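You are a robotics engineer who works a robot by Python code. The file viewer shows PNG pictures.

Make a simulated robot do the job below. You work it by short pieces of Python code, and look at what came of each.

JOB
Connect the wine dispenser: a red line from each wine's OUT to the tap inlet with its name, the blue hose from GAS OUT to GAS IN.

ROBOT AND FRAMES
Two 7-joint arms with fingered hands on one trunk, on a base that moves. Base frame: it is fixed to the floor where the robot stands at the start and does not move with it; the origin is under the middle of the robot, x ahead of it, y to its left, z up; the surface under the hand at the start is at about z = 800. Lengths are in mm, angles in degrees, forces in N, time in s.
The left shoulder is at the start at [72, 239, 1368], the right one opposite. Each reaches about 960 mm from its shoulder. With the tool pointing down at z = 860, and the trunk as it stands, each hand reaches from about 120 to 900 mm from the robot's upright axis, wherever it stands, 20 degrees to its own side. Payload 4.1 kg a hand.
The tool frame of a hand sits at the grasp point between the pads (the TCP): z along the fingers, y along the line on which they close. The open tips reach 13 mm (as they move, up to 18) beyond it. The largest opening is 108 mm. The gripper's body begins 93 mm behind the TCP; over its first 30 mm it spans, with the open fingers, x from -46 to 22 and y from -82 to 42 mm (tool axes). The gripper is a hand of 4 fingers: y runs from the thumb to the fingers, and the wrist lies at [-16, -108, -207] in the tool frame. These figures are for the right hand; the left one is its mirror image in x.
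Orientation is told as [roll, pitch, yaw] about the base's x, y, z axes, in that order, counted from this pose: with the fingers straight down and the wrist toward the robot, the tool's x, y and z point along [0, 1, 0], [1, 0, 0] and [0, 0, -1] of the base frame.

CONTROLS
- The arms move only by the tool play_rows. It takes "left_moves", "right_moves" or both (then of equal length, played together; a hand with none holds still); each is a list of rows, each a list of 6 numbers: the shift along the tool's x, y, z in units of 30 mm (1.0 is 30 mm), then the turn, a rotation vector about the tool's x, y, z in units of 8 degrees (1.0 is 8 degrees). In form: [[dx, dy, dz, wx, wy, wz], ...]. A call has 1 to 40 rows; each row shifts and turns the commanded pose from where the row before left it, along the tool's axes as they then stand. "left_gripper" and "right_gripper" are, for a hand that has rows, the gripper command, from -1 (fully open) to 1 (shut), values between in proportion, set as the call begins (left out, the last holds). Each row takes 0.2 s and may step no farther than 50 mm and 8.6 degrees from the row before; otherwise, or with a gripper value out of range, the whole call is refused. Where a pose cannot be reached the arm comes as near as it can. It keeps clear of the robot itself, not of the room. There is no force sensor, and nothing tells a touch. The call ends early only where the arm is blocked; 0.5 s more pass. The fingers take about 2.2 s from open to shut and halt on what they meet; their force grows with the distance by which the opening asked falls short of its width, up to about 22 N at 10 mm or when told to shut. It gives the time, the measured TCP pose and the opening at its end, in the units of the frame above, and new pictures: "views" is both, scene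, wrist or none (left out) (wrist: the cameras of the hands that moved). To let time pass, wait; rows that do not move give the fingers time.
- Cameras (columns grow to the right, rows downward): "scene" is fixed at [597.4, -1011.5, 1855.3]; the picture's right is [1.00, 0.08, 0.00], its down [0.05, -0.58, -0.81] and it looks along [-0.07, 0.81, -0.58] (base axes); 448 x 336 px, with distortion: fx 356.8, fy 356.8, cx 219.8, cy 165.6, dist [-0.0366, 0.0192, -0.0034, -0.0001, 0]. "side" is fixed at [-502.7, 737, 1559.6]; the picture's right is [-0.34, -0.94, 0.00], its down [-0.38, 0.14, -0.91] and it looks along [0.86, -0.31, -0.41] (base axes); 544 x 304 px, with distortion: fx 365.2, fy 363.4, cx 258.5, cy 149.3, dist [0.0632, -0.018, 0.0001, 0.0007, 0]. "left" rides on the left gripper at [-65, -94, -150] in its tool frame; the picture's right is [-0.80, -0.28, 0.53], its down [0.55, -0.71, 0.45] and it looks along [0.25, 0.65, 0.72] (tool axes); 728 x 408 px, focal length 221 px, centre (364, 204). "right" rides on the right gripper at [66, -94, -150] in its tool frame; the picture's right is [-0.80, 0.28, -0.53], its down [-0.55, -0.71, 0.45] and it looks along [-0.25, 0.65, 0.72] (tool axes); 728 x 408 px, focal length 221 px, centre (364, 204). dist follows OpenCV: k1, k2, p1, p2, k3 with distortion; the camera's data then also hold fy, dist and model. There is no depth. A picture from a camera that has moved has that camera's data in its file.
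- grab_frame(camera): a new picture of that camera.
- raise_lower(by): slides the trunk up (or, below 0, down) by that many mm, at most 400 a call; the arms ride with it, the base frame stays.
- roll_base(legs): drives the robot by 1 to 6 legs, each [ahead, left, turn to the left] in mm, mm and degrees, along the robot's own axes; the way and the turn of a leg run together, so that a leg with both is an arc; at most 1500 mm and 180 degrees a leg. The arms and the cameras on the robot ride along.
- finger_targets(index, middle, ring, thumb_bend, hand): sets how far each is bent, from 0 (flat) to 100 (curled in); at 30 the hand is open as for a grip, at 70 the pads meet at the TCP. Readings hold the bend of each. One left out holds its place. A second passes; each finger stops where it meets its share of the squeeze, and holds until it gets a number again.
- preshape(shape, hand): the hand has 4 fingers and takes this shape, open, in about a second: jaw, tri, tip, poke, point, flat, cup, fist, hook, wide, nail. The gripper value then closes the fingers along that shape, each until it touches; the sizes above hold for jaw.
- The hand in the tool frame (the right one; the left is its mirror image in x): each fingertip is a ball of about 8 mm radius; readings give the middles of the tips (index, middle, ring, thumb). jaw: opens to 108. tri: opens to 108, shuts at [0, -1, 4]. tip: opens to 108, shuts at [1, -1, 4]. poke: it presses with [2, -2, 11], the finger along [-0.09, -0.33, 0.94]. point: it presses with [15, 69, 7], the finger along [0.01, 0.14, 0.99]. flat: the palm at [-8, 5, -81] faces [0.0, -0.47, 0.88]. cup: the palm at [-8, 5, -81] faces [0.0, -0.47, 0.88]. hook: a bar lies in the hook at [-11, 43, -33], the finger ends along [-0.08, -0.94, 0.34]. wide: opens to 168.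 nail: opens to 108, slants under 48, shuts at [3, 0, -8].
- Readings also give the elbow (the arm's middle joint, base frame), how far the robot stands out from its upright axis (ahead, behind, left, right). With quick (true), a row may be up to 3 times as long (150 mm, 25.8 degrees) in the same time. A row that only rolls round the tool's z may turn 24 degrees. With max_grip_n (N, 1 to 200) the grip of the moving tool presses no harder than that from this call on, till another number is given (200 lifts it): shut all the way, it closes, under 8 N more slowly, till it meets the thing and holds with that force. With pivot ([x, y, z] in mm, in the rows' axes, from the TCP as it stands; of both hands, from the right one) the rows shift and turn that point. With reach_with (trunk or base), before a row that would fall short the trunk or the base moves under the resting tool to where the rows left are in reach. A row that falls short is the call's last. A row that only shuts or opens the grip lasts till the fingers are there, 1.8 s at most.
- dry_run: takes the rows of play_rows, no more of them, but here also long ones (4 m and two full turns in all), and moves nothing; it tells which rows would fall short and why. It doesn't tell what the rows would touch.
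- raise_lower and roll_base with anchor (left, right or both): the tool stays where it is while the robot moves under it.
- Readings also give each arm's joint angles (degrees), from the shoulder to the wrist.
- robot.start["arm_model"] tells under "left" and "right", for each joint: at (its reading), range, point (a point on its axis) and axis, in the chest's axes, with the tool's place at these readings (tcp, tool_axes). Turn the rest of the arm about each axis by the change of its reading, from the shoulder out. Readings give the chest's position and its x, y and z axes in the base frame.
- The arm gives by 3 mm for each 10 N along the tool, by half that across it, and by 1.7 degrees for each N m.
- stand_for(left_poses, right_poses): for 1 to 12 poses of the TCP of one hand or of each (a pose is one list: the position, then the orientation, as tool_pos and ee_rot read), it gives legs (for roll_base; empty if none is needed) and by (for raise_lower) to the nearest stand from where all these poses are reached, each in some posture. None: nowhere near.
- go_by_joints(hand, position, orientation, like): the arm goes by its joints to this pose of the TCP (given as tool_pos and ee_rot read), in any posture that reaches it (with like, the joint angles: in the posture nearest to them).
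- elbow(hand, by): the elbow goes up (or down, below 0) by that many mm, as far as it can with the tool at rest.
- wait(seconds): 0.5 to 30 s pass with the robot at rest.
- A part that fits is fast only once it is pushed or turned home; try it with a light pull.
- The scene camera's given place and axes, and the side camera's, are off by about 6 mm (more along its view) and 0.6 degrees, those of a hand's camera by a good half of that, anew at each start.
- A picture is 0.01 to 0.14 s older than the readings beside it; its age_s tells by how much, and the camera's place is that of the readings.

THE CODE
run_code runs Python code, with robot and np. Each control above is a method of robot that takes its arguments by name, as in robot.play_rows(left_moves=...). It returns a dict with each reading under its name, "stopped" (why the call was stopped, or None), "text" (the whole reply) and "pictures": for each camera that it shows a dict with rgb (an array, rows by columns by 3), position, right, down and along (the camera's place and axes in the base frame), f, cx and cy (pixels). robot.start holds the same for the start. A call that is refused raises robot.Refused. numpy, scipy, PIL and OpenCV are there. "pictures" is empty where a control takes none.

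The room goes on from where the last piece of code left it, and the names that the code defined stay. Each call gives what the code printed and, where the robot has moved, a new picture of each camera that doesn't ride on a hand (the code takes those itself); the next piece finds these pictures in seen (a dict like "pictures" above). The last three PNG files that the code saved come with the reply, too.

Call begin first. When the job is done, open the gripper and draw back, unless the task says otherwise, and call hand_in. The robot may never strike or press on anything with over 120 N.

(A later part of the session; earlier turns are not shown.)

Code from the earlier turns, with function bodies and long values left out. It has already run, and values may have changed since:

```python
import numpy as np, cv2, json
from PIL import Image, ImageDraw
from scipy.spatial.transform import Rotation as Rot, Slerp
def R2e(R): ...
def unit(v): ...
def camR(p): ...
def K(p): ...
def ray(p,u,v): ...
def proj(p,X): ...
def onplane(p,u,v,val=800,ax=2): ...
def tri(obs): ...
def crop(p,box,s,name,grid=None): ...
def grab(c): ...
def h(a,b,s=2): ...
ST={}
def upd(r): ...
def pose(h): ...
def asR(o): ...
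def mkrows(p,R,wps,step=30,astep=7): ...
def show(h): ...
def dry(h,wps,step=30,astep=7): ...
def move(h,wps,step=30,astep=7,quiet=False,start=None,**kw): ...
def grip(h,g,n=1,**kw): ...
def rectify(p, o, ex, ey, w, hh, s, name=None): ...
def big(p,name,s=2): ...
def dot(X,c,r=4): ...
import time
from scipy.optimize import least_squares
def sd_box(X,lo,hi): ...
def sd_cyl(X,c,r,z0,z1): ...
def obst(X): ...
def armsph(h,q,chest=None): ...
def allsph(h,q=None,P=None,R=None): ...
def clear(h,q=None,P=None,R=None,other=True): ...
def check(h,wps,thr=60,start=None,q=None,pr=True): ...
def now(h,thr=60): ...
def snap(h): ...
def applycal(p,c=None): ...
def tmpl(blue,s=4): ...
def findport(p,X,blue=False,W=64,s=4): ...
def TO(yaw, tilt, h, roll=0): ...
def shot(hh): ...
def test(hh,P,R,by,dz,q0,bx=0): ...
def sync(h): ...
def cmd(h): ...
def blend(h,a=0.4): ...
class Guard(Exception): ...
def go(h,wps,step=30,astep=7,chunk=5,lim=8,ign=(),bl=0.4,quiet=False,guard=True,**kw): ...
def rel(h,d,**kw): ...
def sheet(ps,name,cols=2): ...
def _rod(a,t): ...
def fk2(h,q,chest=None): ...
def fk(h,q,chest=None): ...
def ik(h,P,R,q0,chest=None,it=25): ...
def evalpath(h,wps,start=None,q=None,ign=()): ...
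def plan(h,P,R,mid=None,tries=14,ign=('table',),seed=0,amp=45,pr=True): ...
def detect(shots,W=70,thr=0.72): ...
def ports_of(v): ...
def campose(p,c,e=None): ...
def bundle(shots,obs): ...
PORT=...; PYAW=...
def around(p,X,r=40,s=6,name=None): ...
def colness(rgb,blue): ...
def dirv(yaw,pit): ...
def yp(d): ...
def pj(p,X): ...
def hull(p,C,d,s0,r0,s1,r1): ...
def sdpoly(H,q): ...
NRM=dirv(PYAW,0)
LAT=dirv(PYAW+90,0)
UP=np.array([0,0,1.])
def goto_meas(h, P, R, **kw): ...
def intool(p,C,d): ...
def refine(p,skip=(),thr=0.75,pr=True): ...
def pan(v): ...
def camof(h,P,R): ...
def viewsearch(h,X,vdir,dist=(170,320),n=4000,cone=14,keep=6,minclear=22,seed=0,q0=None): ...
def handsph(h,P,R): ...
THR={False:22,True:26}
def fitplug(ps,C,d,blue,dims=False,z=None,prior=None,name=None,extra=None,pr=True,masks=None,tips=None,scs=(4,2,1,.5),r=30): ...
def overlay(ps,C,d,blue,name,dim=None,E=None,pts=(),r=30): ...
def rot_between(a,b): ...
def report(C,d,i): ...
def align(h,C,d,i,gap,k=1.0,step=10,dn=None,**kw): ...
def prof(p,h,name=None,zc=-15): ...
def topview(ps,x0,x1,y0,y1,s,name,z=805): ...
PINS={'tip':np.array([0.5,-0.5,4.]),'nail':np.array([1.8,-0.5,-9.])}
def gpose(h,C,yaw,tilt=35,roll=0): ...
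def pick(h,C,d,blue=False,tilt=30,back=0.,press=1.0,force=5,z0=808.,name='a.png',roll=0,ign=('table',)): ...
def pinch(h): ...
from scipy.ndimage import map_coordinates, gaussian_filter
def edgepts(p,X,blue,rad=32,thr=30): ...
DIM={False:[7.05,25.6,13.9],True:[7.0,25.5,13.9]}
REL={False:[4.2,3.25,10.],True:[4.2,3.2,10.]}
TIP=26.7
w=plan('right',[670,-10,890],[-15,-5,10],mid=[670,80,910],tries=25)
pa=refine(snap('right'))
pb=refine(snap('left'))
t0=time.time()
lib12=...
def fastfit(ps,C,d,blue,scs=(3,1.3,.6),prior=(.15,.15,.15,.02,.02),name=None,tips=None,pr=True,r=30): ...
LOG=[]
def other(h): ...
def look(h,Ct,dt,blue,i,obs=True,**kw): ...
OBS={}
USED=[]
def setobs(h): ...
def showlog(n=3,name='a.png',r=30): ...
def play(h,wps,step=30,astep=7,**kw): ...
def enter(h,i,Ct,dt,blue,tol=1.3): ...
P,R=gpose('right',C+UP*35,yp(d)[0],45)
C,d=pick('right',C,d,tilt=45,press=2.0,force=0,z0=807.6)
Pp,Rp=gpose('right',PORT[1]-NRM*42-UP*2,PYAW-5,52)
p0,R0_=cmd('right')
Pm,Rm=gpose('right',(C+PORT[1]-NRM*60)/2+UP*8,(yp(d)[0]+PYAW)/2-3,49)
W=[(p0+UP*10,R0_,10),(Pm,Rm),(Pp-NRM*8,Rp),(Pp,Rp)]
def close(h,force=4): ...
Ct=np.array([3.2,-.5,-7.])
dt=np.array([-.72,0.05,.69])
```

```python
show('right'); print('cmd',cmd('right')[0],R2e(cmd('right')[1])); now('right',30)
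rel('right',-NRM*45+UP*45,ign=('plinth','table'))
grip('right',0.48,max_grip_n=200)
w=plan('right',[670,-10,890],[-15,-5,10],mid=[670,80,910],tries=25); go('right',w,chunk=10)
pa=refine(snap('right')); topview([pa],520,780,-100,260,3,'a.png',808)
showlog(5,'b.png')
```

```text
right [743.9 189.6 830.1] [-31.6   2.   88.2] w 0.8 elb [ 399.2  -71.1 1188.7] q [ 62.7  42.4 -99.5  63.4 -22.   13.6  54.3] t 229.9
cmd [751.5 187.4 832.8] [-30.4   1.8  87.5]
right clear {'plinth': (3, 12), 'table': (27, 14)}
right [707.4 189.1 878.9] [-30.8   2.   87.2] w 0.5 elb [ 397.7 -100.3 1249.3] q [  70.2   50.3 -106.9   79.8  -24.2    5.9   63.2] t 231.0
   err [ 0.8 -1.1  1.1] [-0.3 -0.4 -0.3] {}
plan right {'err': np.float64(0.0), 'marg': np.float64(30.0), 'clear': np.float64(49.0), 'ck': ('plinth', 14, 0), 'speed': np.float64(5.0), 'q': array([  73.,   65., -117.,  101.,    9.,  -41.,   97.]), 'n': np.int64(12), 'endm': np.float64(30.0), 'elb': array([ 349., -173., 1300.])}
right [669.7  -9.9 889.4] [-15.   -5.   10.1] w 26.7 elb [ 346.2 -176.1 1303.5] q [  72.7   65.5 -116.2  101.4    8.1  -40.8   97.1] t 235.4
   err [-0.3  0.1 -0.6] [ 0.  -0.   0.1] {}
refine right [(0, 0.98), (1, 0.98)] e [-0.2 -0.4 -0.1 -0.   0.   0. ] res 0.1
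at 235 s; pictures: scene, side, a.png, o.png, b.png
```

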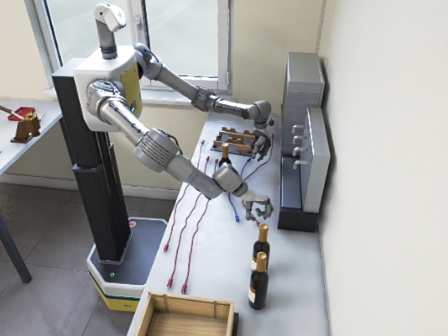

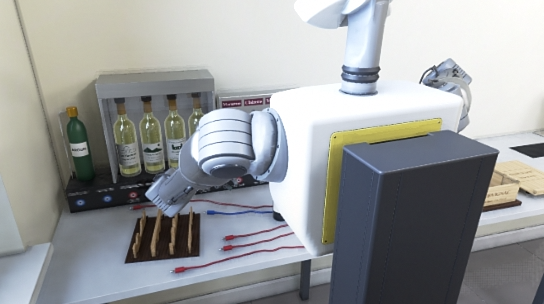

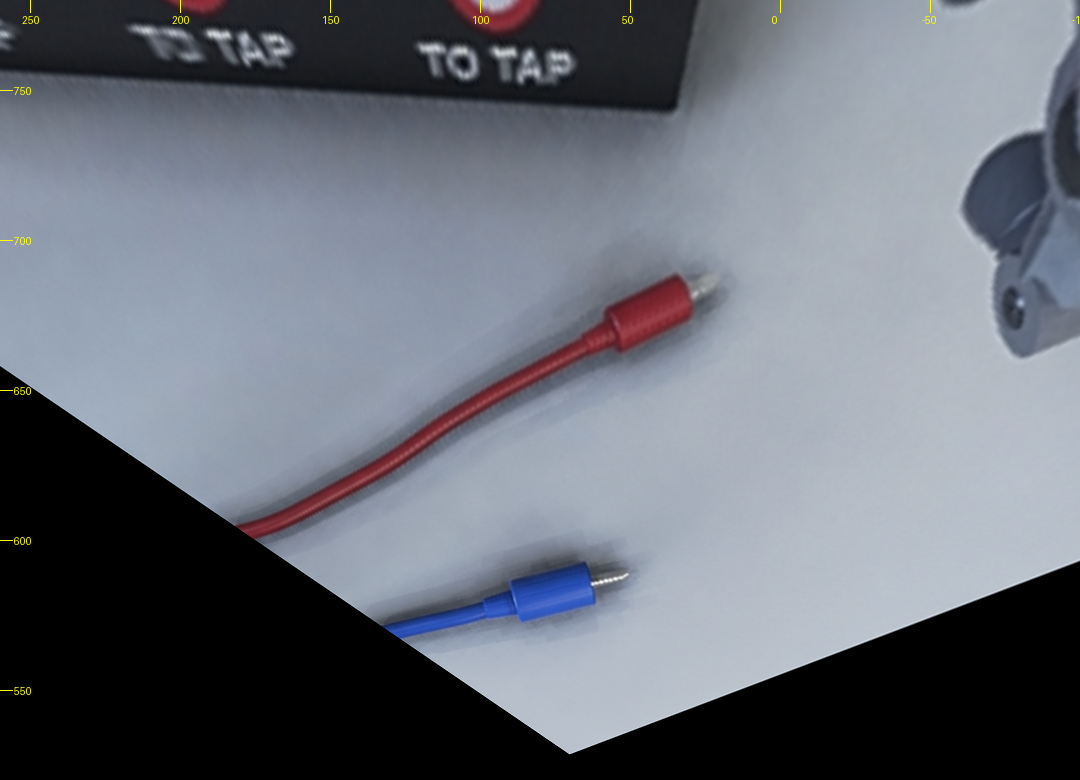

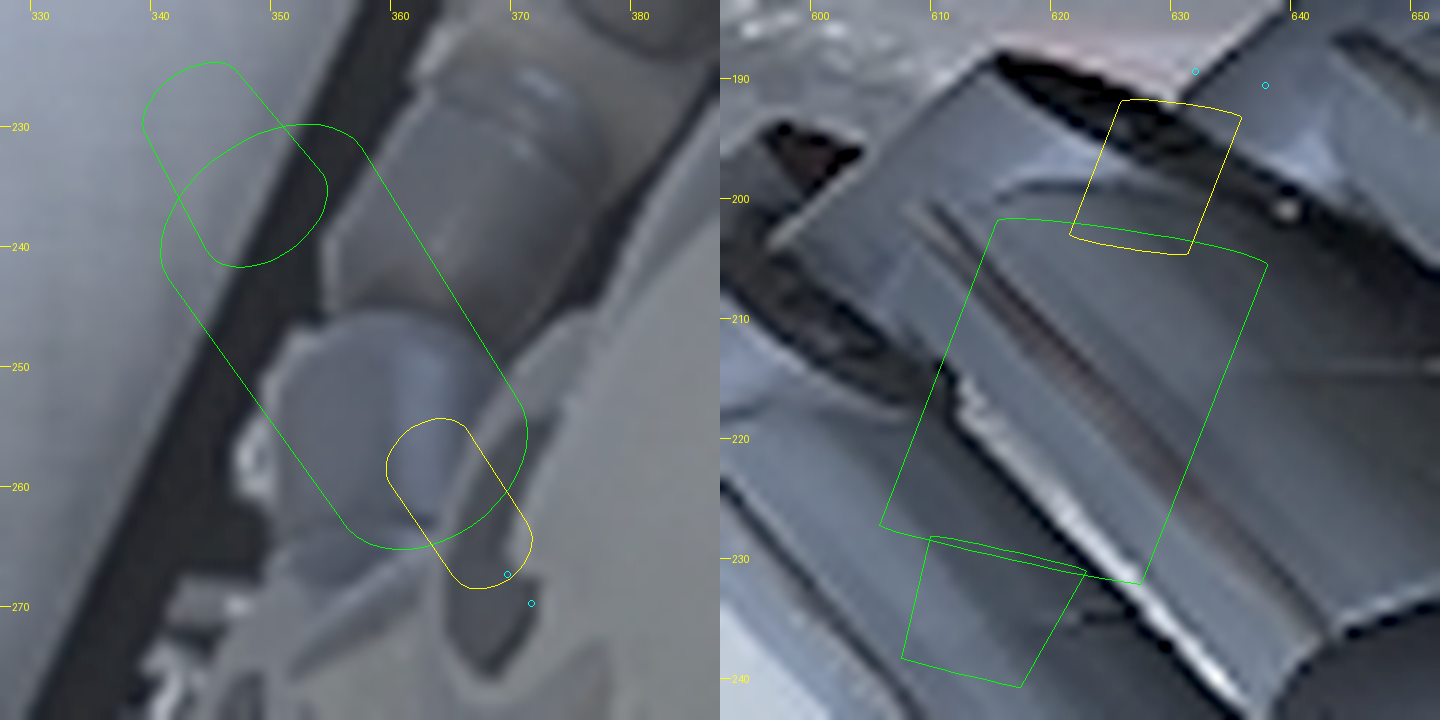

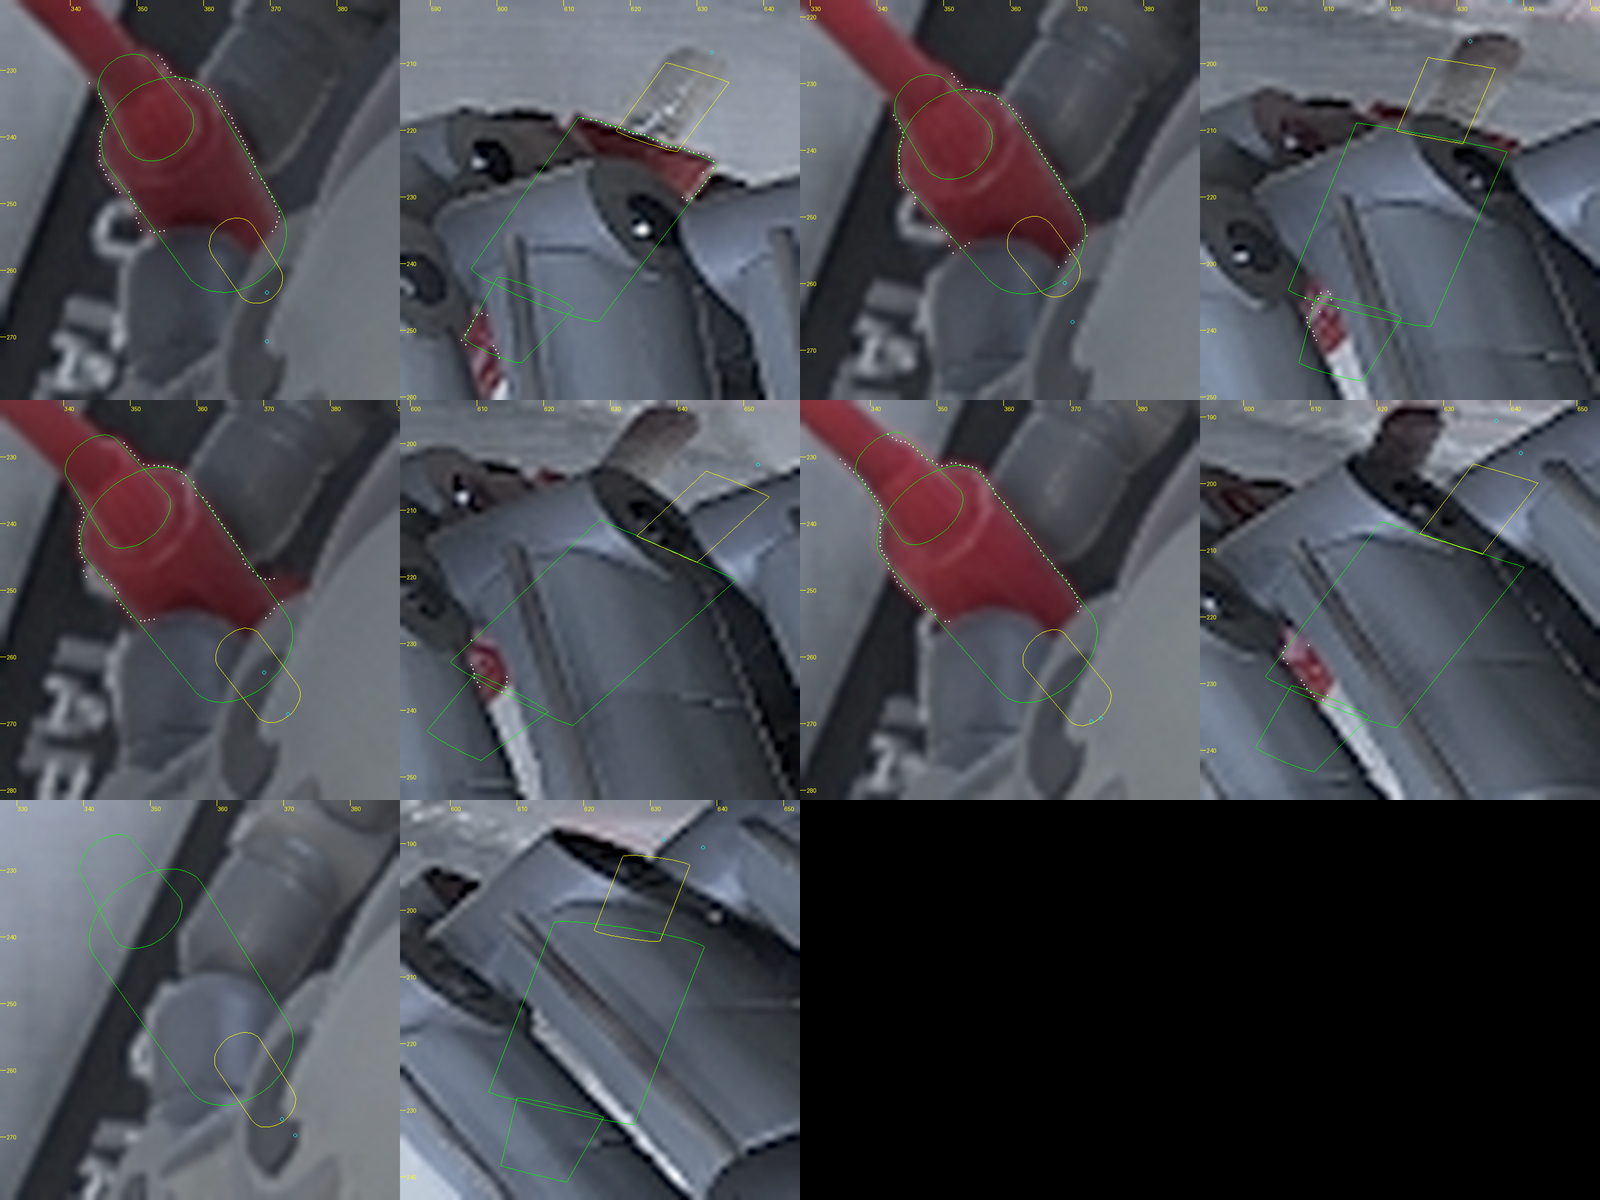

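```python
lib13 = r'''
def pinfind(p,C,d,blue,rng=5.0,s0=2.5,s1=10.5):
    rb,lb,lp=DIM[blue]; rp=PINR[blue]; M=C+d*(lb/2+(s0+s1)/2); v=unit(M-p['position']); a=unit(np.cross(d,v))
    t=np.arange(-rng-rp-1,rng+rp+1.01,.1); s=np.linspace(s0,s1,12)
    U=pj(p,C+d*(lb/2+s)[:,None,None]+a*t[None,:,None]); x0,y0=np.maximum(0,(U.reshape(-1,2).min(0)-5).astype(int)); x1,y1=(U.reshape(-1,2).max(0)+6).astype(int)
    sub=p['rgb'][y0:y1,x0:x1].astype(float)
    if sub.size==0: return None
    I=np.stack([map_coordinates(sub[...,k],[U[...,1]-y0,U[...,0]-x0],order=1,mode='nearest') for k in range(3)],-1)
    I=np.minimum(I,np.percentile(I,70,axis=(0,1))+12)
    pr=np.median(I,axis=0); g=np.gradient(gaussian_filter(pr,(3,0)),axis=0).mean(1); w=int(round(2*rp/.1))
    sc=np.sqrt(np.maximum(0,-g[:-w])*np.maximum(0,g[w:])); tc=t[:-w]+rp; j=(sc*np.exp(-tc**2/2/5**2)).argmax()
    return pj(p,M+a*tc[j]),float(sc[j]*10),float(tc[j])
def holdfit(ps,C,d,blue,tips3,scs=(3,1.3,.6),click=None,usepin=True,back=None):
    rb,lb,lp=DIM[blue]; a0,a1,al=REL[blue]; L=lb/2; x=np.r_[C,yp(d),0.]; x00=x.copy(); prior=np.array([.3,.3,.3,.06,.06,2.0])
    Q=[edgepts(p,C,blue,rad=34,thr=THR[blue]) for p in ps]; mid,ay=tips3
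    def sds(k,x,q):
        d=dirv(*x[3:5]); c=x[:3]+d*(x[5] if k==0 and len(ps)>1 else 0); p=ps[k]; s=sdpoly(hull(p,c,d,-L,rb,L,rb),q)
        return np.minimum(s,sdpoly(hull(p,c,d,-L,a0,-L-al,a1),q)) if k==0 else s
    pin=None
    for it,sc in enumerate(scs):
        E=[]; d=dirv(*x[3:5])
        for k,q in enumerate(Q):
            if len(q):
                ok=(np.abs(sds(k,x,q))<sc*2.2+.4)&(sdpoly(hull(ps[k],x[:3],d,-L-al-1.5,3.6,-L-45,6),q)>0)
                if k==1: ok&=sdpoly(hull(ps[k],x[:3],d,4,rb+6,L+8,rb+6),q)<0
                q=q[ok]
            E.append(q)
        if len(ps)>1 and usepin and click is None and it<2:
            pin=pinfind(ps[1],x[:3],d,blue)
            if pin is not None and pin[1]<6: pin=None
        def f(x):
            d=dirv(*x[3:5]); r=[sds(k,x,q)/sc for k,q in enumerate(E) if len(q)]
            r=np.concatenate(r) if r else np.zeros(0); r=np.sign(r)*np.sqrt(np.log1p(r*r*2))*np.where(r<0,.7,1)
            pri=list((x-x00)*prior); o=x[:3]-mid; o=o-d*(o@d); pri+=[(o@ay)*2.0]
            if click is not None: pri+=list((pj(ps[1],x[:3]+d*(L+lp))-click)*6/max(1,sc))
            if pin is not None:
                A,B=pj(ps[1],np.array([x[:3]+d*L,x[:3]+d*(L+lp)])); n=unit([A[1]-B[1],B[0]-A[0]]); pri+=[((pin[0]-A)@n)*6/max(1,sc)]
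            return np.r_[r,pri]
        x=least_squares(f,x,x_scale=[1,1,1,3,3,1],max_nfev=7,ftol=1e-3).x
    C=x[:3]; d=dirv(*x[3:5]); o=C-mid; upv=unit(np.cross(d,ay)); upv*=np.sign(upv[2])
    info=dict(n=[len(q) for q in E],med=[round(float(np.median(np.abs(sds(k,x,q)))),2) if len(q) else None for k,q in enumerate(E)],ax=round(float(x[5]),1),E=E,pin=None if pin is None else round(pin[1]),off=np.array([o@d,(o-d*(o@d))@ay,o@upv]))
    return C,d,info
def pinchof(a):
    h=a['h']; return a['P']+a['R']@(PINS[a.get('shape','nail')]*[1 if h=='right' else -1,1,1]),a['R'][:,1]
def refit(ps,C,d,blue,i,**kw):
    a=ps[0]; C,d,info=holdfit(ps,C,d,blue,pinchof(a),**kw); H=pan(C+d*(TIP-PINR[blue])-PORT[i])
    print('t %.1f w %.1f depth %.1f lat %.1f up %.1f | yaw %.1f pitch %.1f | off'%(ST['t'],ST[a['h']+'_grip_width'],H[0]+PINR[blue],H[1],H[2],yp(d)[0]-PYAW,yp(d)[1]),info['off'].round(1),'n',info['n'],info['med'],'ax',info['ax'],'pin',info['pin'])
    LOG.append((ps,C,d,blue,info,i)); return C,d,info
def look(h,Ct,dt,blue,i,obs=True,**kw):
    a=snap(h); a['shape']=ST[h+'_shape']; ps=[a]
    if obs: b=snap(other(h)); ps.append(b)
    refine(a,skip=(i,)+tuple(USED),pr=False)
    if obs:
        if OBS.get('P') is not None and np.linalg.norm(OBS['P']-b['P'])<2.5:
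            for k in('position','right','down','along'): b[k]=OBS[k]
        else: refine(b,skip=tuple(USED),pr=False)
    C,d,info=refit(ps,a['P']+a['R']@Ct,a['R']@dt,blue,i,**kw); Ct,dt=intool(a,C,d)
    if ST[h+'_grip_width']<4 or info['n'][0]<15: raise Guard('plug lost')
    return C,d,Ct,dt,info
'''
open('lib13.py','w').write(lib13); exec(lib13)
OLD=LOG[-5:-1]; Ct=np.array([3.2,-.5,-7.]); dt=np.array([-.72,0.05,.69])
for ps,_,_,_,_,_ in OLD:
    t0=time.time(); a=ps[0]; C,d,info=refit(ps,a['P']+a['R']@Ct,a['R']@dt,False,1); Ct,dt=intool(a,C,d); print(time.time()-t0,R2e(a['R']))
showlog(4)
```

```text
t 235.4 w 26.7 depth -16.8 lat 0.6 up 0.1 | yaw 0.5 pitch 13.1 | off [-2.4  1.  -1.7] n [80, 39] [0.46, 0.15] ax -0.8 pin 10
0.17452096939086914 [-52.2   0.3  81.2]
t 235.4 w 26.7 depth -9.8 lat 1.8 up -1.5 | yaw 8.5 pitch 2.6 | off [-8.2  1.  -0.8] n [76, 0] [0.16, None] ax -0.1 pin 7
0.08523440361022949 [-46.6   0.5  82. ]
t 235.4 w 26.7 depth -6.3 lat -2.3 up 1.8 | yaw -2.3 pitch 12.7 | off [-5.5 -0.6 -1.8] n [83, 0] [0.27, None] ax 0.1 pin 18
0.13370871543884277 [-46.2  -0.1  77.8]
t 235.4 w 26.7 depth -2.5 lat 5.9 up -5.4 | yaw 8.1 pitch 0.9 | off [-6.2 -0.2 -2.6] n [85, 0] [0.16, None] ax -0.0 pin 38
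0.0831758975982666 [-37.4   1.9  85.6]
at 235 s; pictures: o.png, a.png
```

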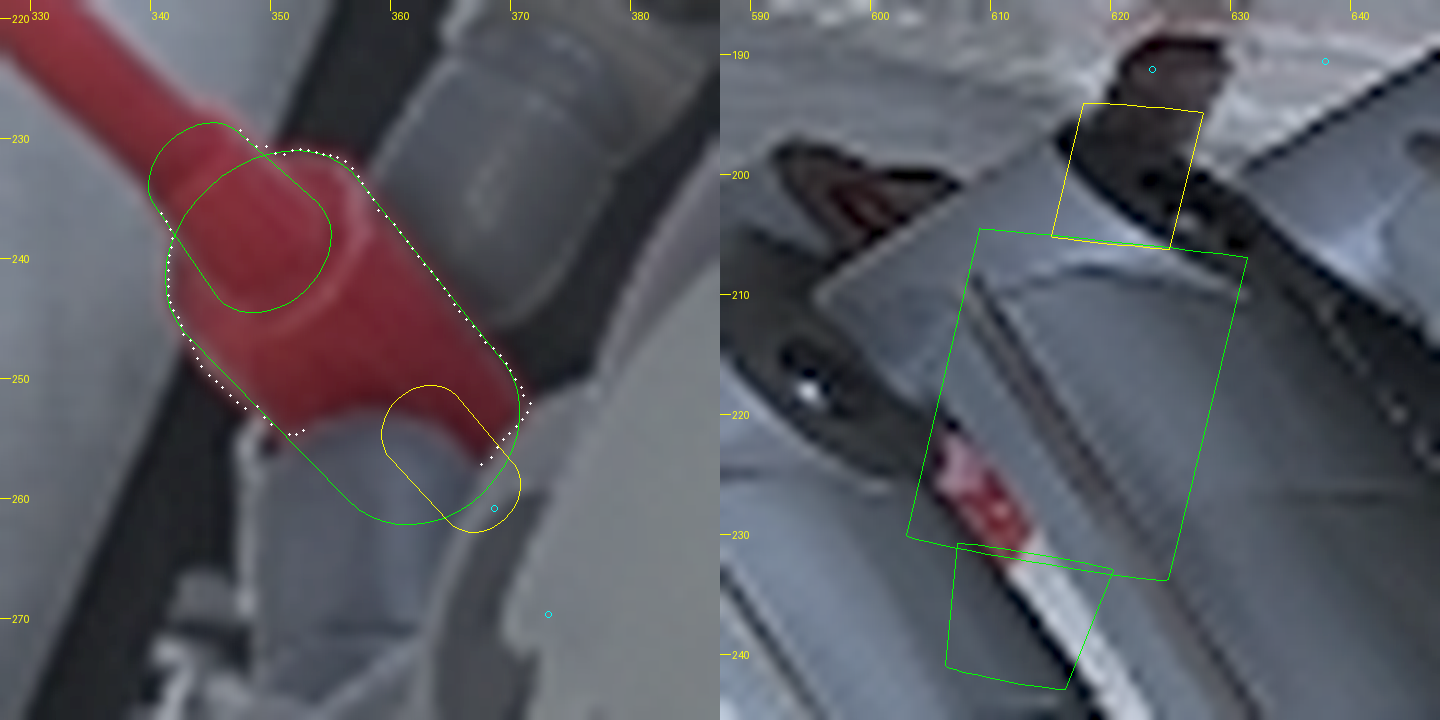

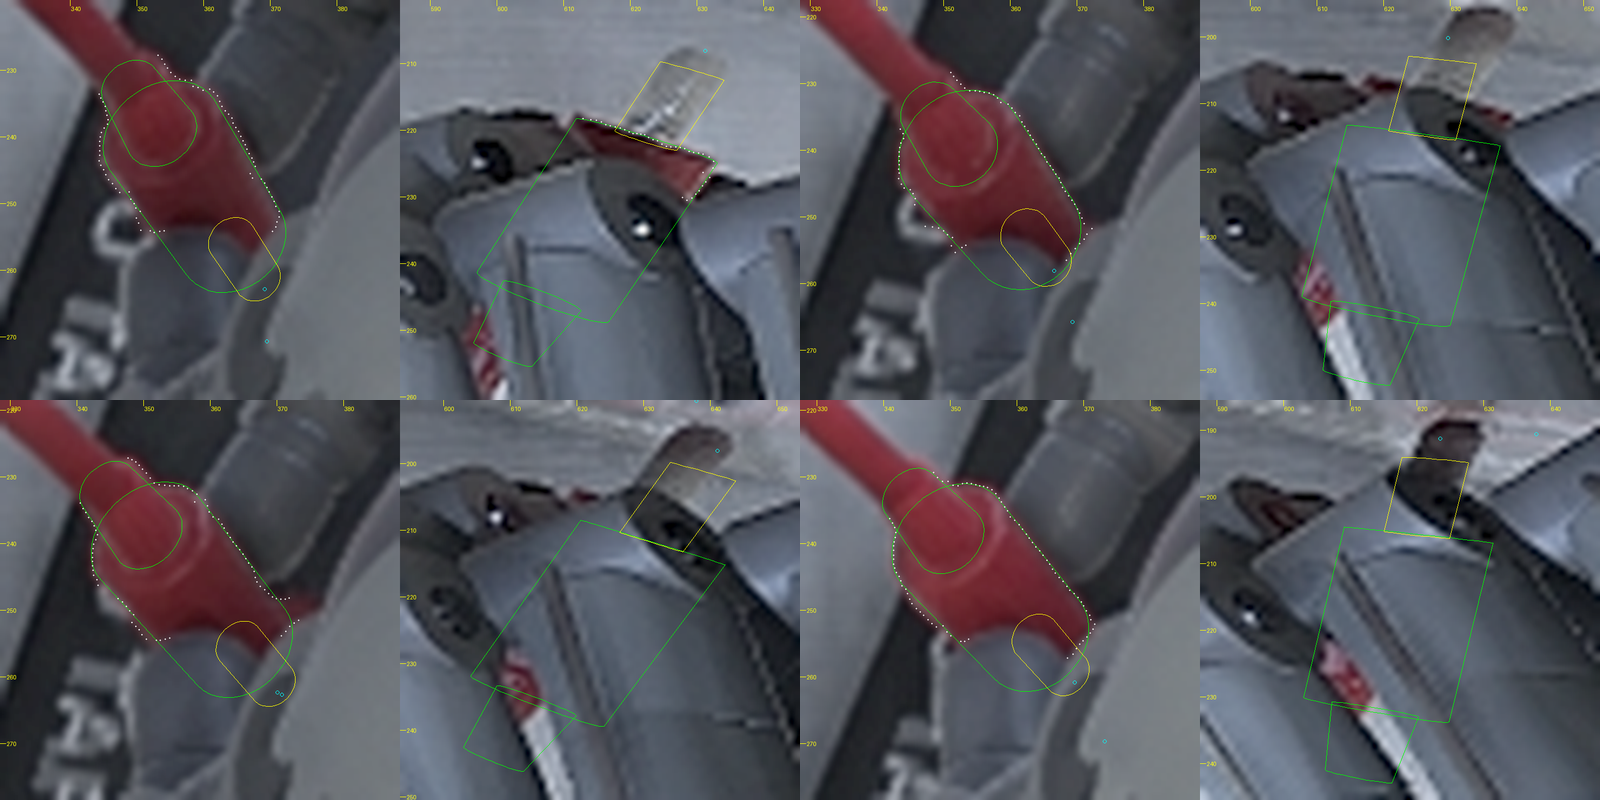

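```python
lib13=lib13.replace("""    return pj(p,M+a*tc[j]),float(sc[j]*10),float(tc[j])""","""    s=np.arange(lp-6,lp+6.01,.1); tt=np.linspace(-rp*.55,rp*.55,5); ss=s[:,None]-rp+np.sqrt(rp*rp-tt**2)[None]
    U=pj(p,C+d*(lb/2+ss)[...,None]+a*(tc[j]+tt)[None,:,None]); G=gaussian_filter(p['rgb'].astype(np.float32).mean(2),.5)
    pr=np.median(map_coordinates(G,[U[...,1],U[...,0]],order=1,mode='nearest'),axis=1); g=np.gradient(gaussian_filter(pr,3)); k=(g*np.exp(-(s-lp)**2/2/4**2)).argmax()
    return pj(p,M+a*tc[j]),float(sc[j]*10),float(tc[j]),pj(p,C+d*(lb/2+s[k])+a*tc[j]),float(g[k]*10)""")
lib13=lib13.replace("""pri+=[((pin[0]-A)@n)*6/max(1,sc)]""","""pri+=[((pin[0]-A)@n)*6/max(1,sc),((pin[3]-B)@unit(B-A))*(3 if pin[4]>8 else 0)/max(1,sc)]""")
lib13=lib13.replace("""                if k==1: ok&=""","""                if k==0 and ps[0].get('shape','nail')=='nail': ok&=q[:,1]<249.5
                if k==1: ok&=""").replace("prior=np.array([.3,.3,.3,.06,.06,2.0])","prior=np.array([.9,.3,.3,.06,.06,1.0])").replace("it<2:","it<3:")
lib13=lib13.replace("pin=None if pin is None else round(pin[1])","pin=None if pin is None else (round(pin[1]),round(pin[4]))")
open('lib13.py','w').write(lib13); exec(lib13)
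Ct=np.array([3.2,-.5,-7.]); dt=np.array([-.72,0.05,.69])
for ps,_,_,_,_,_ in OLD:
    a=ps[0]; C,d,info=refit(ps,a['P']+a['R']@Ct,a['R']@dt,False,1); Ct,dt=intool(a,C,d)
showlog(4)
import os
def showlog(n=3,name='a.png',r=30):
    ims=[]
    for ps,C,d,blue,info,i in LOG[-n:]:
        overlay(ps,C,d,blue,'o.bmp',E=info['E'],pts=[PORT[i]],r=r); im=Image.open('o.bmp').convert('RGB')
        W=Image.new('RGB',(1440,720)); W.paste(im); ims.append(W.resize((800,400),Image.LANCZOS) if n>2 else W.resize((1100,550),Image.LANCZOS) if n==2 else W)
    sheet(ims,name,2 if n>2 else 1)
```

```text
t 235.4 w 26.7 depth -17.0 lat 0.5 up 0.6 | yaw 0.2 pitch 13.9 | off [-2.4  1.  -1.5] n [63, 39] [0.39, 0.18] ax -1.2 pin (10, 11)
t 235.4 w 26.7 depth -4.9 lat 0.3 up 0.8 | yaw 2.8 pitch 8.6 | off [-3.5  0.9 -0.8] n [59, 0] [0.18, None] ax -2.2 pin (8, 62)
t 235.4 w 26.7 depth -3.4 lat -1.1 up 1.1 | yaw -1.5 pitch 12.1 | off [-2.8  0.4 -2.9] n [64, 0] [0.24, None] ax -1.3 pin (29, 49)
t 235.4 w 26.7 depth 0.4 lat 5.9 up -5.0 | yaw 5.8 pitch 3.6 | off [-3.5  0.3 -3.2] n [60, 0] [0.1, None] ax -1.2 pin (50, 50)
at 235 s; pictures: o.png, a.png
```

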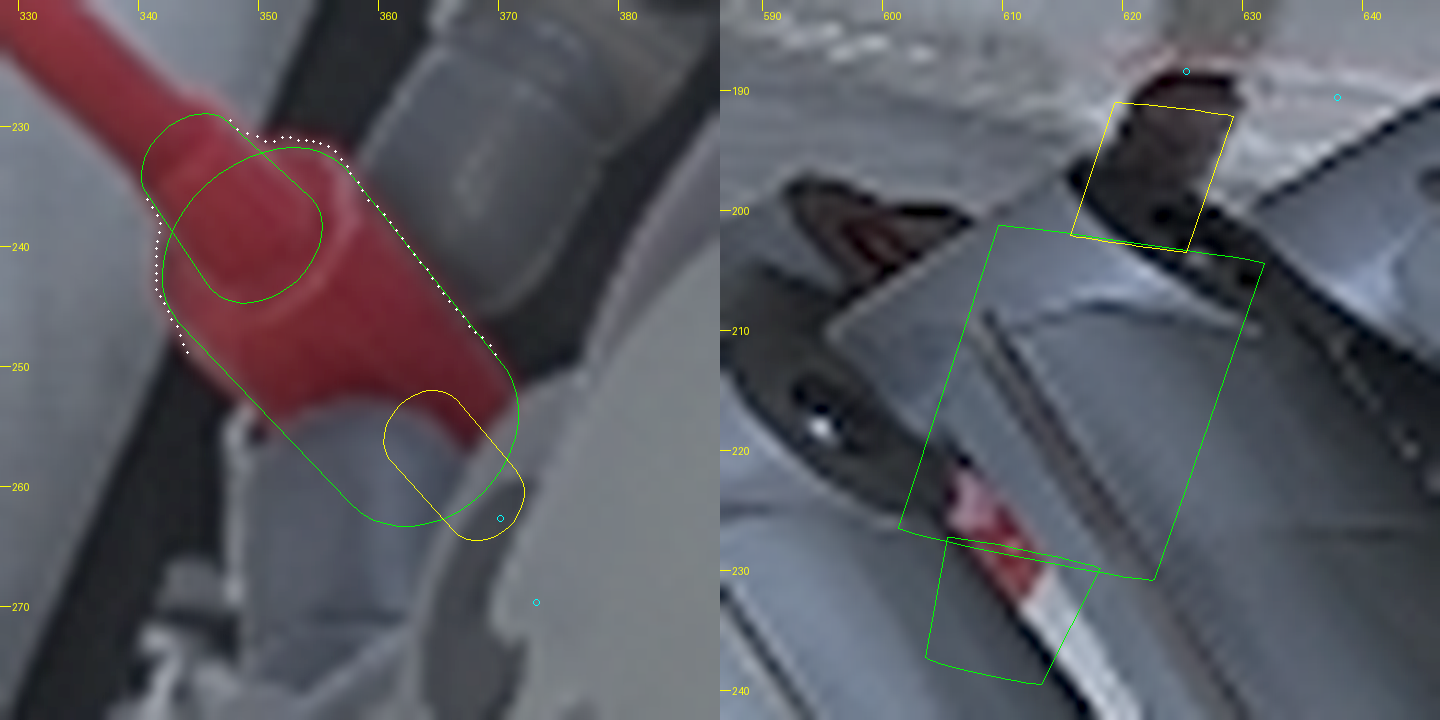

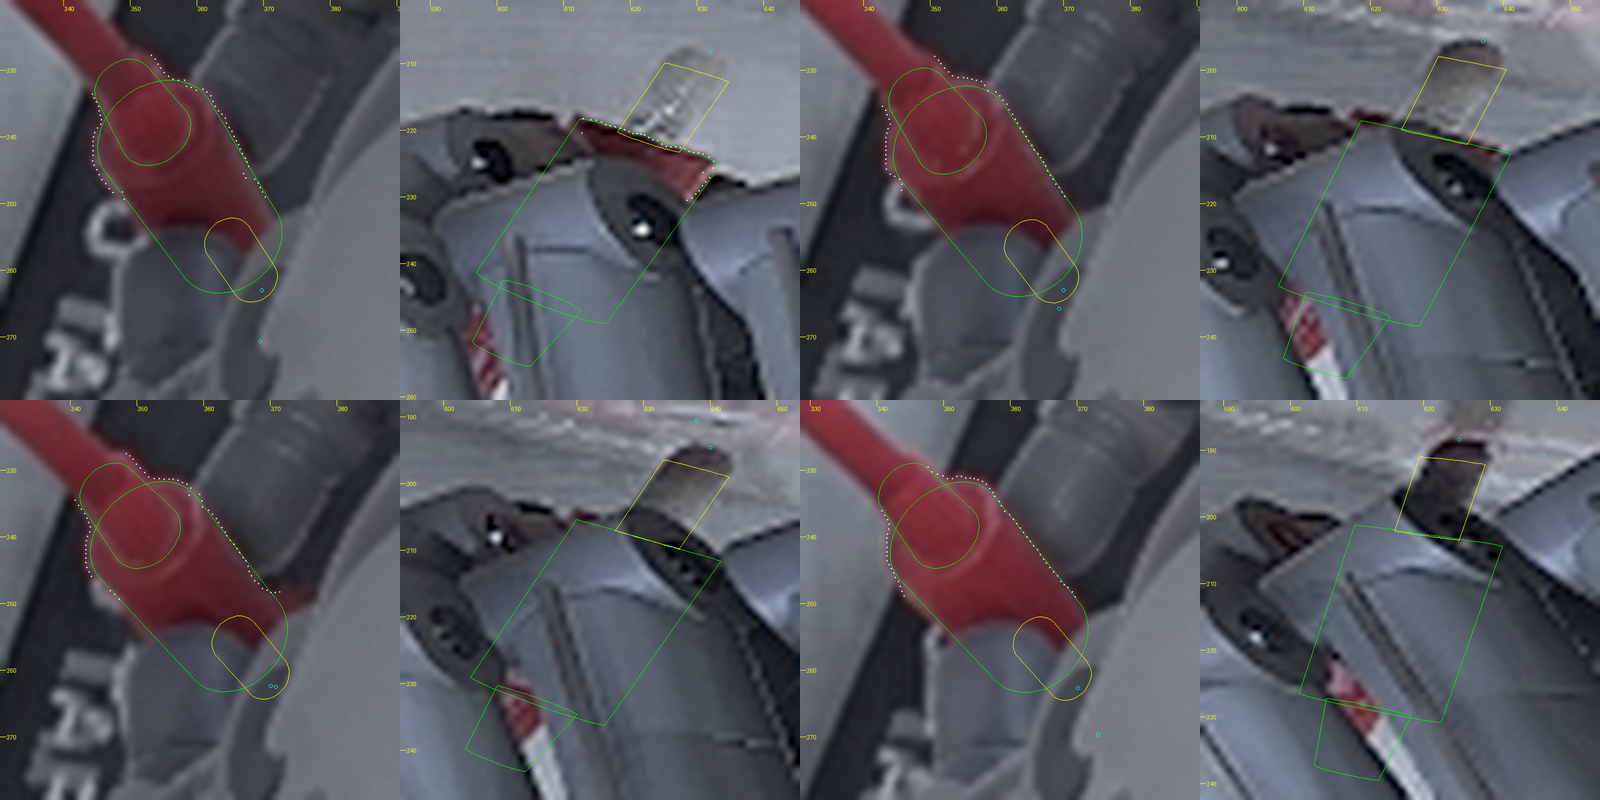

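```python
lib14 = r'''
def tiltof(h):
    R=cmd(h)[1]; s=1 if h=='right' else -1; n=R.T@NRM; return np.degrees(np.arctan2(n[2],-s*n[0]))
def ringgap(h,P,R):
    s=1 if h=='right' else -1
    X=P+(np.array([[-43,32,-38],[-39,2,-32],[-51,0,-140],[-46,0,-93.],[-20,32,-24]])*[s,1,1])@R.T
    return -((X-PORT[0])@NRM).max()
def safeplay(h,wps,**kw):
    g=min(ringgap(h,np.array(w[0]),w[1]) for w in wps)
    if g<1.0: raise Guard('ring finger gap %.1f'%g)
    return play(h,wps,**kw)
def lineup(h,i,C,d,blue,gap,mintilt=47,kyaw=.8,maxpitch=8):
    rp=PINR[blue]; H=C+d*(TIP-rp); ye=yp(d)[0]-PYAW; pe=yp(d)[1]
    dp=np.clip(pe-np.clip(pe,0,maxpitch),-6,max(0,tiltof(h)-mintilt))
    Q=rot_between(d,dirv(PYAW+ye*(1-kyaw),pe-dp)); pc,Rc=cmd(h); pm=pose(h)[0]
    safeplay(h,[(pc+(PORT[i]-NRM*(rp+gap)-H)+(Q-np.eye(3))@(pm-H),Q@Rc)],step=15,astep=6)
def err(C,d,i,blue):
    e=pan(C+d*(TIP-PINR[blue])-PORT[i]); e[0]+=PINR[blue]; return e
def enter1(h,i,C,d,blue,depth=4.0):
    e=err(C,d,i,blue); pc,Rc=cmd(h); v=-LAT*e[1]-UP*e[2]
    safeplay(h,[(pc+v+NRM*(-2.5-e[0]),Rc),(pc+v+NRM*(depth-e[0]),Rc,4)])
def enter2(h,i,C,d,blue,depths=(5.0,6.5,9.0)):
    rp=PINR[blue]; pc,Rc=cmd(h); wps=[]
    for s,k in zip(depths,(.5,1,1)):
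        Qf=Rot.from_rotvec(Rot.from_matrix(rot_between(d,NRM)).as_rotvec()*k)
        Cn=PORT[i]+NRM*(s-rp)-Qf.apply(d)*(TIP-rp); wps.append((pc+(Cn-C),Rc))
    safeplay(h,wps)
def approach(h,i,blue,Ct,dt):
    C,d,Ct,dt,info=look(h,Ct,dt,blue,i)
    for it in range(3):
        if info['pin'] is None and info['n'][1]<20: raise Guard('observer sees no pin')
        e=err(C,d,i,blue)
        if e[0]>-7.5 and max(abs(e[1]),abs(e[2]))<1.8: return C,d,Ct,dt
        lineup(h,i,C,d,blue,4.5,kyaw=.8 if it==0 else .3,maxpitch=8 if it==0 else 14)
        C,d,Ct,dt,info=look(h,Ct,dt,blue,i)
    raise Guard('not aligned')
def carry(h,i,C,d,tilt,dyaw,gap=14,roll=0,lift=8,via=None):
    Pp,Rp=gpose(h,PORT[i]-NRM*(TIP+gap+2)-UP*3,PYAW+dyaw,tilt+3,roll); p0,Ra=cmd(h)
    Pm,Rm=gpose(h,(C+PORT[i]-NRM*65)/2+UP*lift if via is None else via,(yp(d)[0]+PYAW+dyaw)/2,tilt+1,roll/2)
    W=[(p0+UP*10,Ra,10),(Pm,Rm),(Pp-NRM*10,Rp),(Pp,Rp)]
    e=evalpath(h,W,ign=('table',)); print({k:(np.round(v) if k!='ck' else v) for k,v in e.items()}); return W
def intool0(h,tilt,back):
    s=1 if h=='right' else -1; dt=np.array([-s*np.cos(np.radians(tilt)),0,np.sin(np.radians(tilt))]); dn=np.array([s*np.sin(np.radians(tilt)),0,np.cos(np.radians(tilt))])
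    return PINS['nail']*[s,1,1]+dt*back+dn*1.8,dt
'''
open('lib14.py','w').write(lib14); exec(lib14)
C,d=fitplug([pa],np.array([676,44,807.6]),dirv(-63,0),False,z=807.6); Cw,dw=C,d
upd(robot.elbow(hand='right',by=-100))
P,R=gpose('right',C+UP*35,yp(d)[0],47); go('right',plan('right',P,R),step=20,ign=('table',))
b=setobs('left')
C,d=pick('right',C,d,tilt=47,press=1.5,back=4,force=0,z0=807.6); print(Cw,C,pinch('right'))
W=carry('right',1,C,d,47,-5)
```

```text
plug [675.4  44.2 807.6] yaw/pitch [-63.6  -0. ]  n [133] med [0.06]
plan right {'err': np.float64(0.0), 'marg': np.float64(41.0), 'clear': np.float64(33.0), 'ck': ('plinth', 12, 7), 'speed': np.float64(7.0), 'q': array([ 49.,  49., -90.,  93.,  -5., -66.,  56.]), 'n': np.int64(8), 'endm': np.float64(49.0), 'elb': array([ 340., -128., 1141.])}
right [679.7  36.6 836. ] [-47.1   0.1  26.3] w 26.7 elb [ 333.9 -125.4 1139.9] q [ 48.   49.1 -89.4  93.2  -5.8 -66.2  55.5] t 239.3
   err [ 0.4 -0.8 -1.8] [-0.1  0.  -0.1] {'plinth': (33, 12), 'table': (33, 14)}
refine left [(4, 0.86), (5, 0.83), (6, 0.79)] e [-1.3 -0.7 -0.6 -0.   0.1 -0. ] res 0.6
plug [676.   43.1 807.6] yaw/pitch [-64.   0.]  n [107] med [0.1]
plug [677.3  43.2 807.6] yaw/pitch [-64.2   0.3]  n [108] med [0.14]
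right [678.8  39.  805.4] [-47.    0.   26.1] w 27.0 elb [ 334.6 -115.1 1122.6] q [ 46.7  46.5 -90.6  88.3  -7.8 -64.2  58.1] t 241.3
   err [-0.1 -1.   1.3] [-0.  0. -0.] {'plinth': (34, 12), 'table': (2, 14)}
plug [678.8  41.6 807.7] yaw/pitch [-64.7   0.2]  n [107] med [0.17]
in tool (array([-0.1,  1.2, -3.3]), array([-0.7, -0. ,  0.7]))
[675.4  44.2 807.6] [678.8  41.6 807.7] [675.   46.8 808.9]
{'err': np.float64(0.0), 'marg': np.float64(53.0), 'clear': np.float64(31.0), 'ck': ('plinth', 14, 10), 'speed': np.float64(8.0), 'q': array([ 48.,  45., -83.,  75., -43.,  -9.,  54.]), 'n': np.int64(11), 'endm': np.float64(64.0), 'elb': array([ 344., -110., 1125.])}
at 241 s; pictures: scene, side, a.png
```

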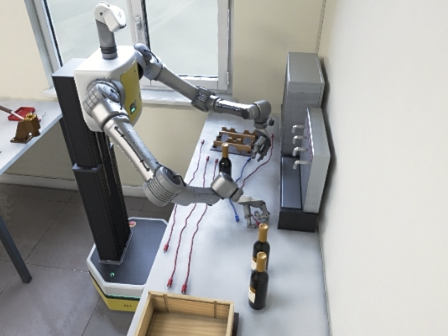

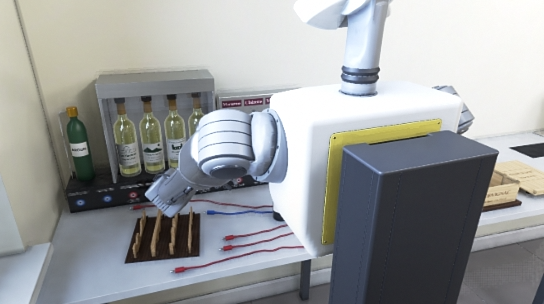

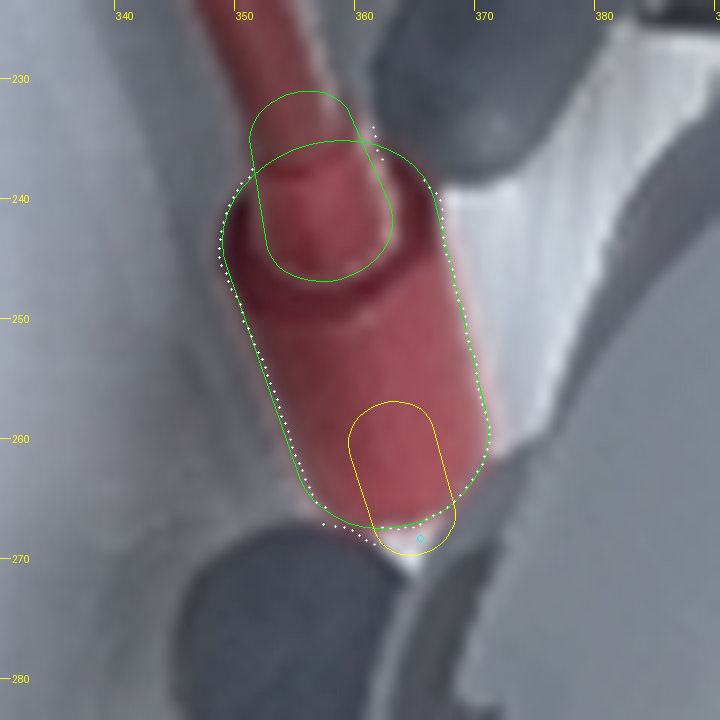

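```python
OBS.update({k:pb[k] for k in('position','right','down','along')}); print(OBS['P'],pb['P0'])
Ct,dt=intool0('right',45,2.5); n0=len(LOG)
close('right',4)
try:
    play('right',W,step=30,astep=8)
    C,d,Ct,dt=approach('right',1,False,Ct,dt)
    enter1('right',1,C,d,False)
    C,d,Ct,dt,info=look('right',Ct,dt,False,1,usepin=False)
    e=err(C,d,1,False)
    if e[0]>2.5 and max(abs(e[1]),abs(e[2]))<2.2:
        enter2('right',1,C,d,False)
        C,d,Ct,dt,info=look('right',Ct,pose('right')[1].T@NRM,False,1,usepin=False)
finally:
    showlog(len(LOG)-n0); show('right'); print(cmd('right')[0])
```

```text
[658.6 420.1 884.8] [660.  420.4 884.3]
closed 10.8 t 242.8
t 245.3 w 10.8 depth -17.0 lat 1.1 up -0.3 | yaw 1.3 pitch 11.7 | off [ 1.9  0.2 -0.8] n [45, 52] [0.32, 0.15] ax -0.9 pin None
t 246.2 w 11.1 depth -3.4 lat -3.2 up -1.7 | yaw -3.2 pitch 5.9 | off [ 1.2  1.4 -3.4] n [51, 41] [0.23, 0.2] ax -1.4 pin (11, 54)
t 246.9 w 11.1 depth -4.5 lat 2.1 up 1.7 | yaw -0.7 pitch 7.8 | off [ 2.   0.4 -3.5] n [49, 45] [0.24, 0.19] ax -1.4 pin (15, 64)
t 247.5 w 11.1 depth -5.1 lat -0.3 up 1.2 | yaw -2.0 pitch 10.5 | off [ 2.1  0.1 -2. ] n [55, 46] [0.28, 0.25] ax -0.7 pin (8, 53)
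right [731.2 183.8 833.7] [-46.8  -0.1  81.3] w 11.1 elb [ 355.7 -106.  1139. ] q [ 50.4  45.7 -85.5  74.6 -38.6  -6.4  54.2] t 247.5
[732.7 183.8 834. ]
Traceback (most recent call last):
  File "code52", line 7, in <module>
    C,d,Ct,dt=approach('right',1,False,Ct,dt)
              ~~~~~~~~^^^^^^^^^^^^^^^^^^^^^^^
Guard: not aligned
at 247 s; pictures: scene, side, a.png
```

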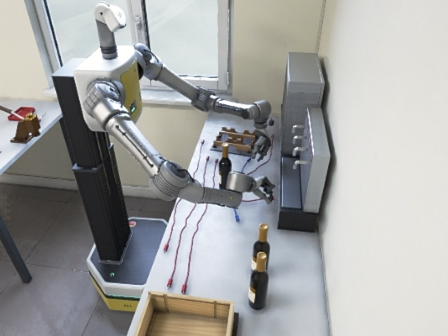

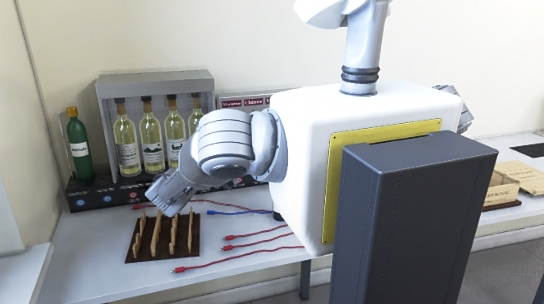

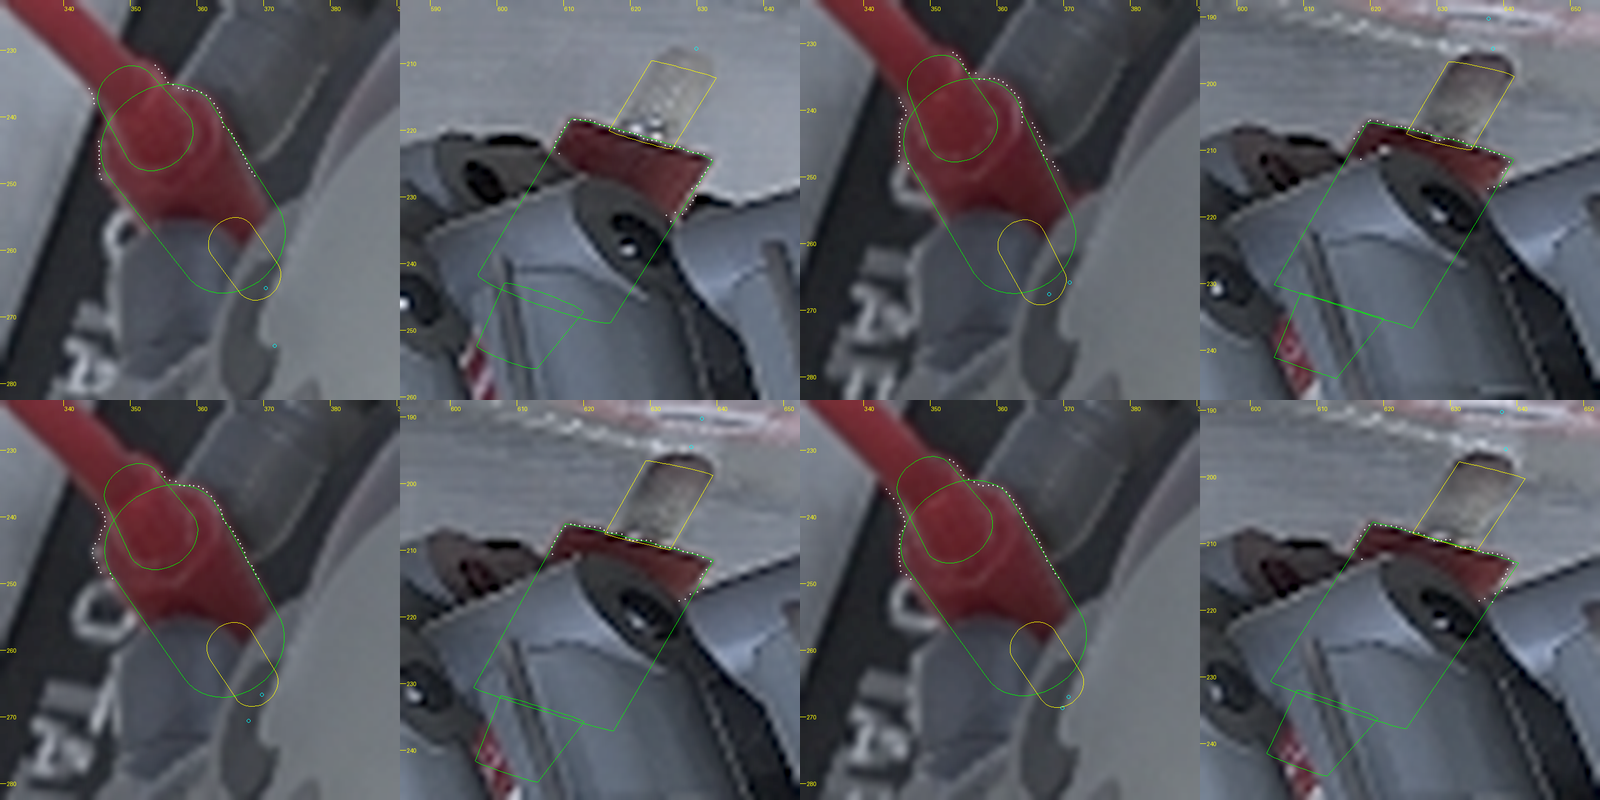

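```python
ps,C,d,_,info,_=LOG[-1]; Ct,dt=intool(ps[0],C,d); n0=len(LOG)
try:
    enter1('right',1,C-UP*.9,d,False)
    C,d,Ct,dt,info=look('right',Ct,dt,False,1,usepin=False)
    e=err(C,d,1,False)
    if e[0]>2.5 and max(abs(e[1]),abs(e[2]))<2.5:
        enter2('right',1,C,d,False)
        C,d,Ct,dt,info=look('right',Ct,pose('right')[1].T@NRM,False,1,usepin=False)
finally:
    showlog(len(LOG)-n0); show('right'); print(cmd('right')[0])
```

```text
t 248.6 w 11.3 depth 3.5 lat 1.0 up 1.0 | yaw -1.6 pitch 11.0 | off [ 2.  -0.1 -1.3] n [51, 30] [0.22, 0.23] ax -1.2 pin None
t 249.7 w 11.2 depth 5.2 lat -1.5 up 12.1 | yaw -1.6 pitch 26.4 | off [-0.6  0.8 -0. ] n [46, 0] [0.49, None] ax -1.8 pin None
right [745.8 182.  837.3] [-46.8  -0.1  81.4] w 11.2 elb [ 358.8  -99.1 1140.5] q [ 50.5  44.7 -84.1  71.8 -38.4  -4.1  53.4] t 249.7
[746.8 181.6 837.2]
at 250 s; pictures: scene, side, a.png
```

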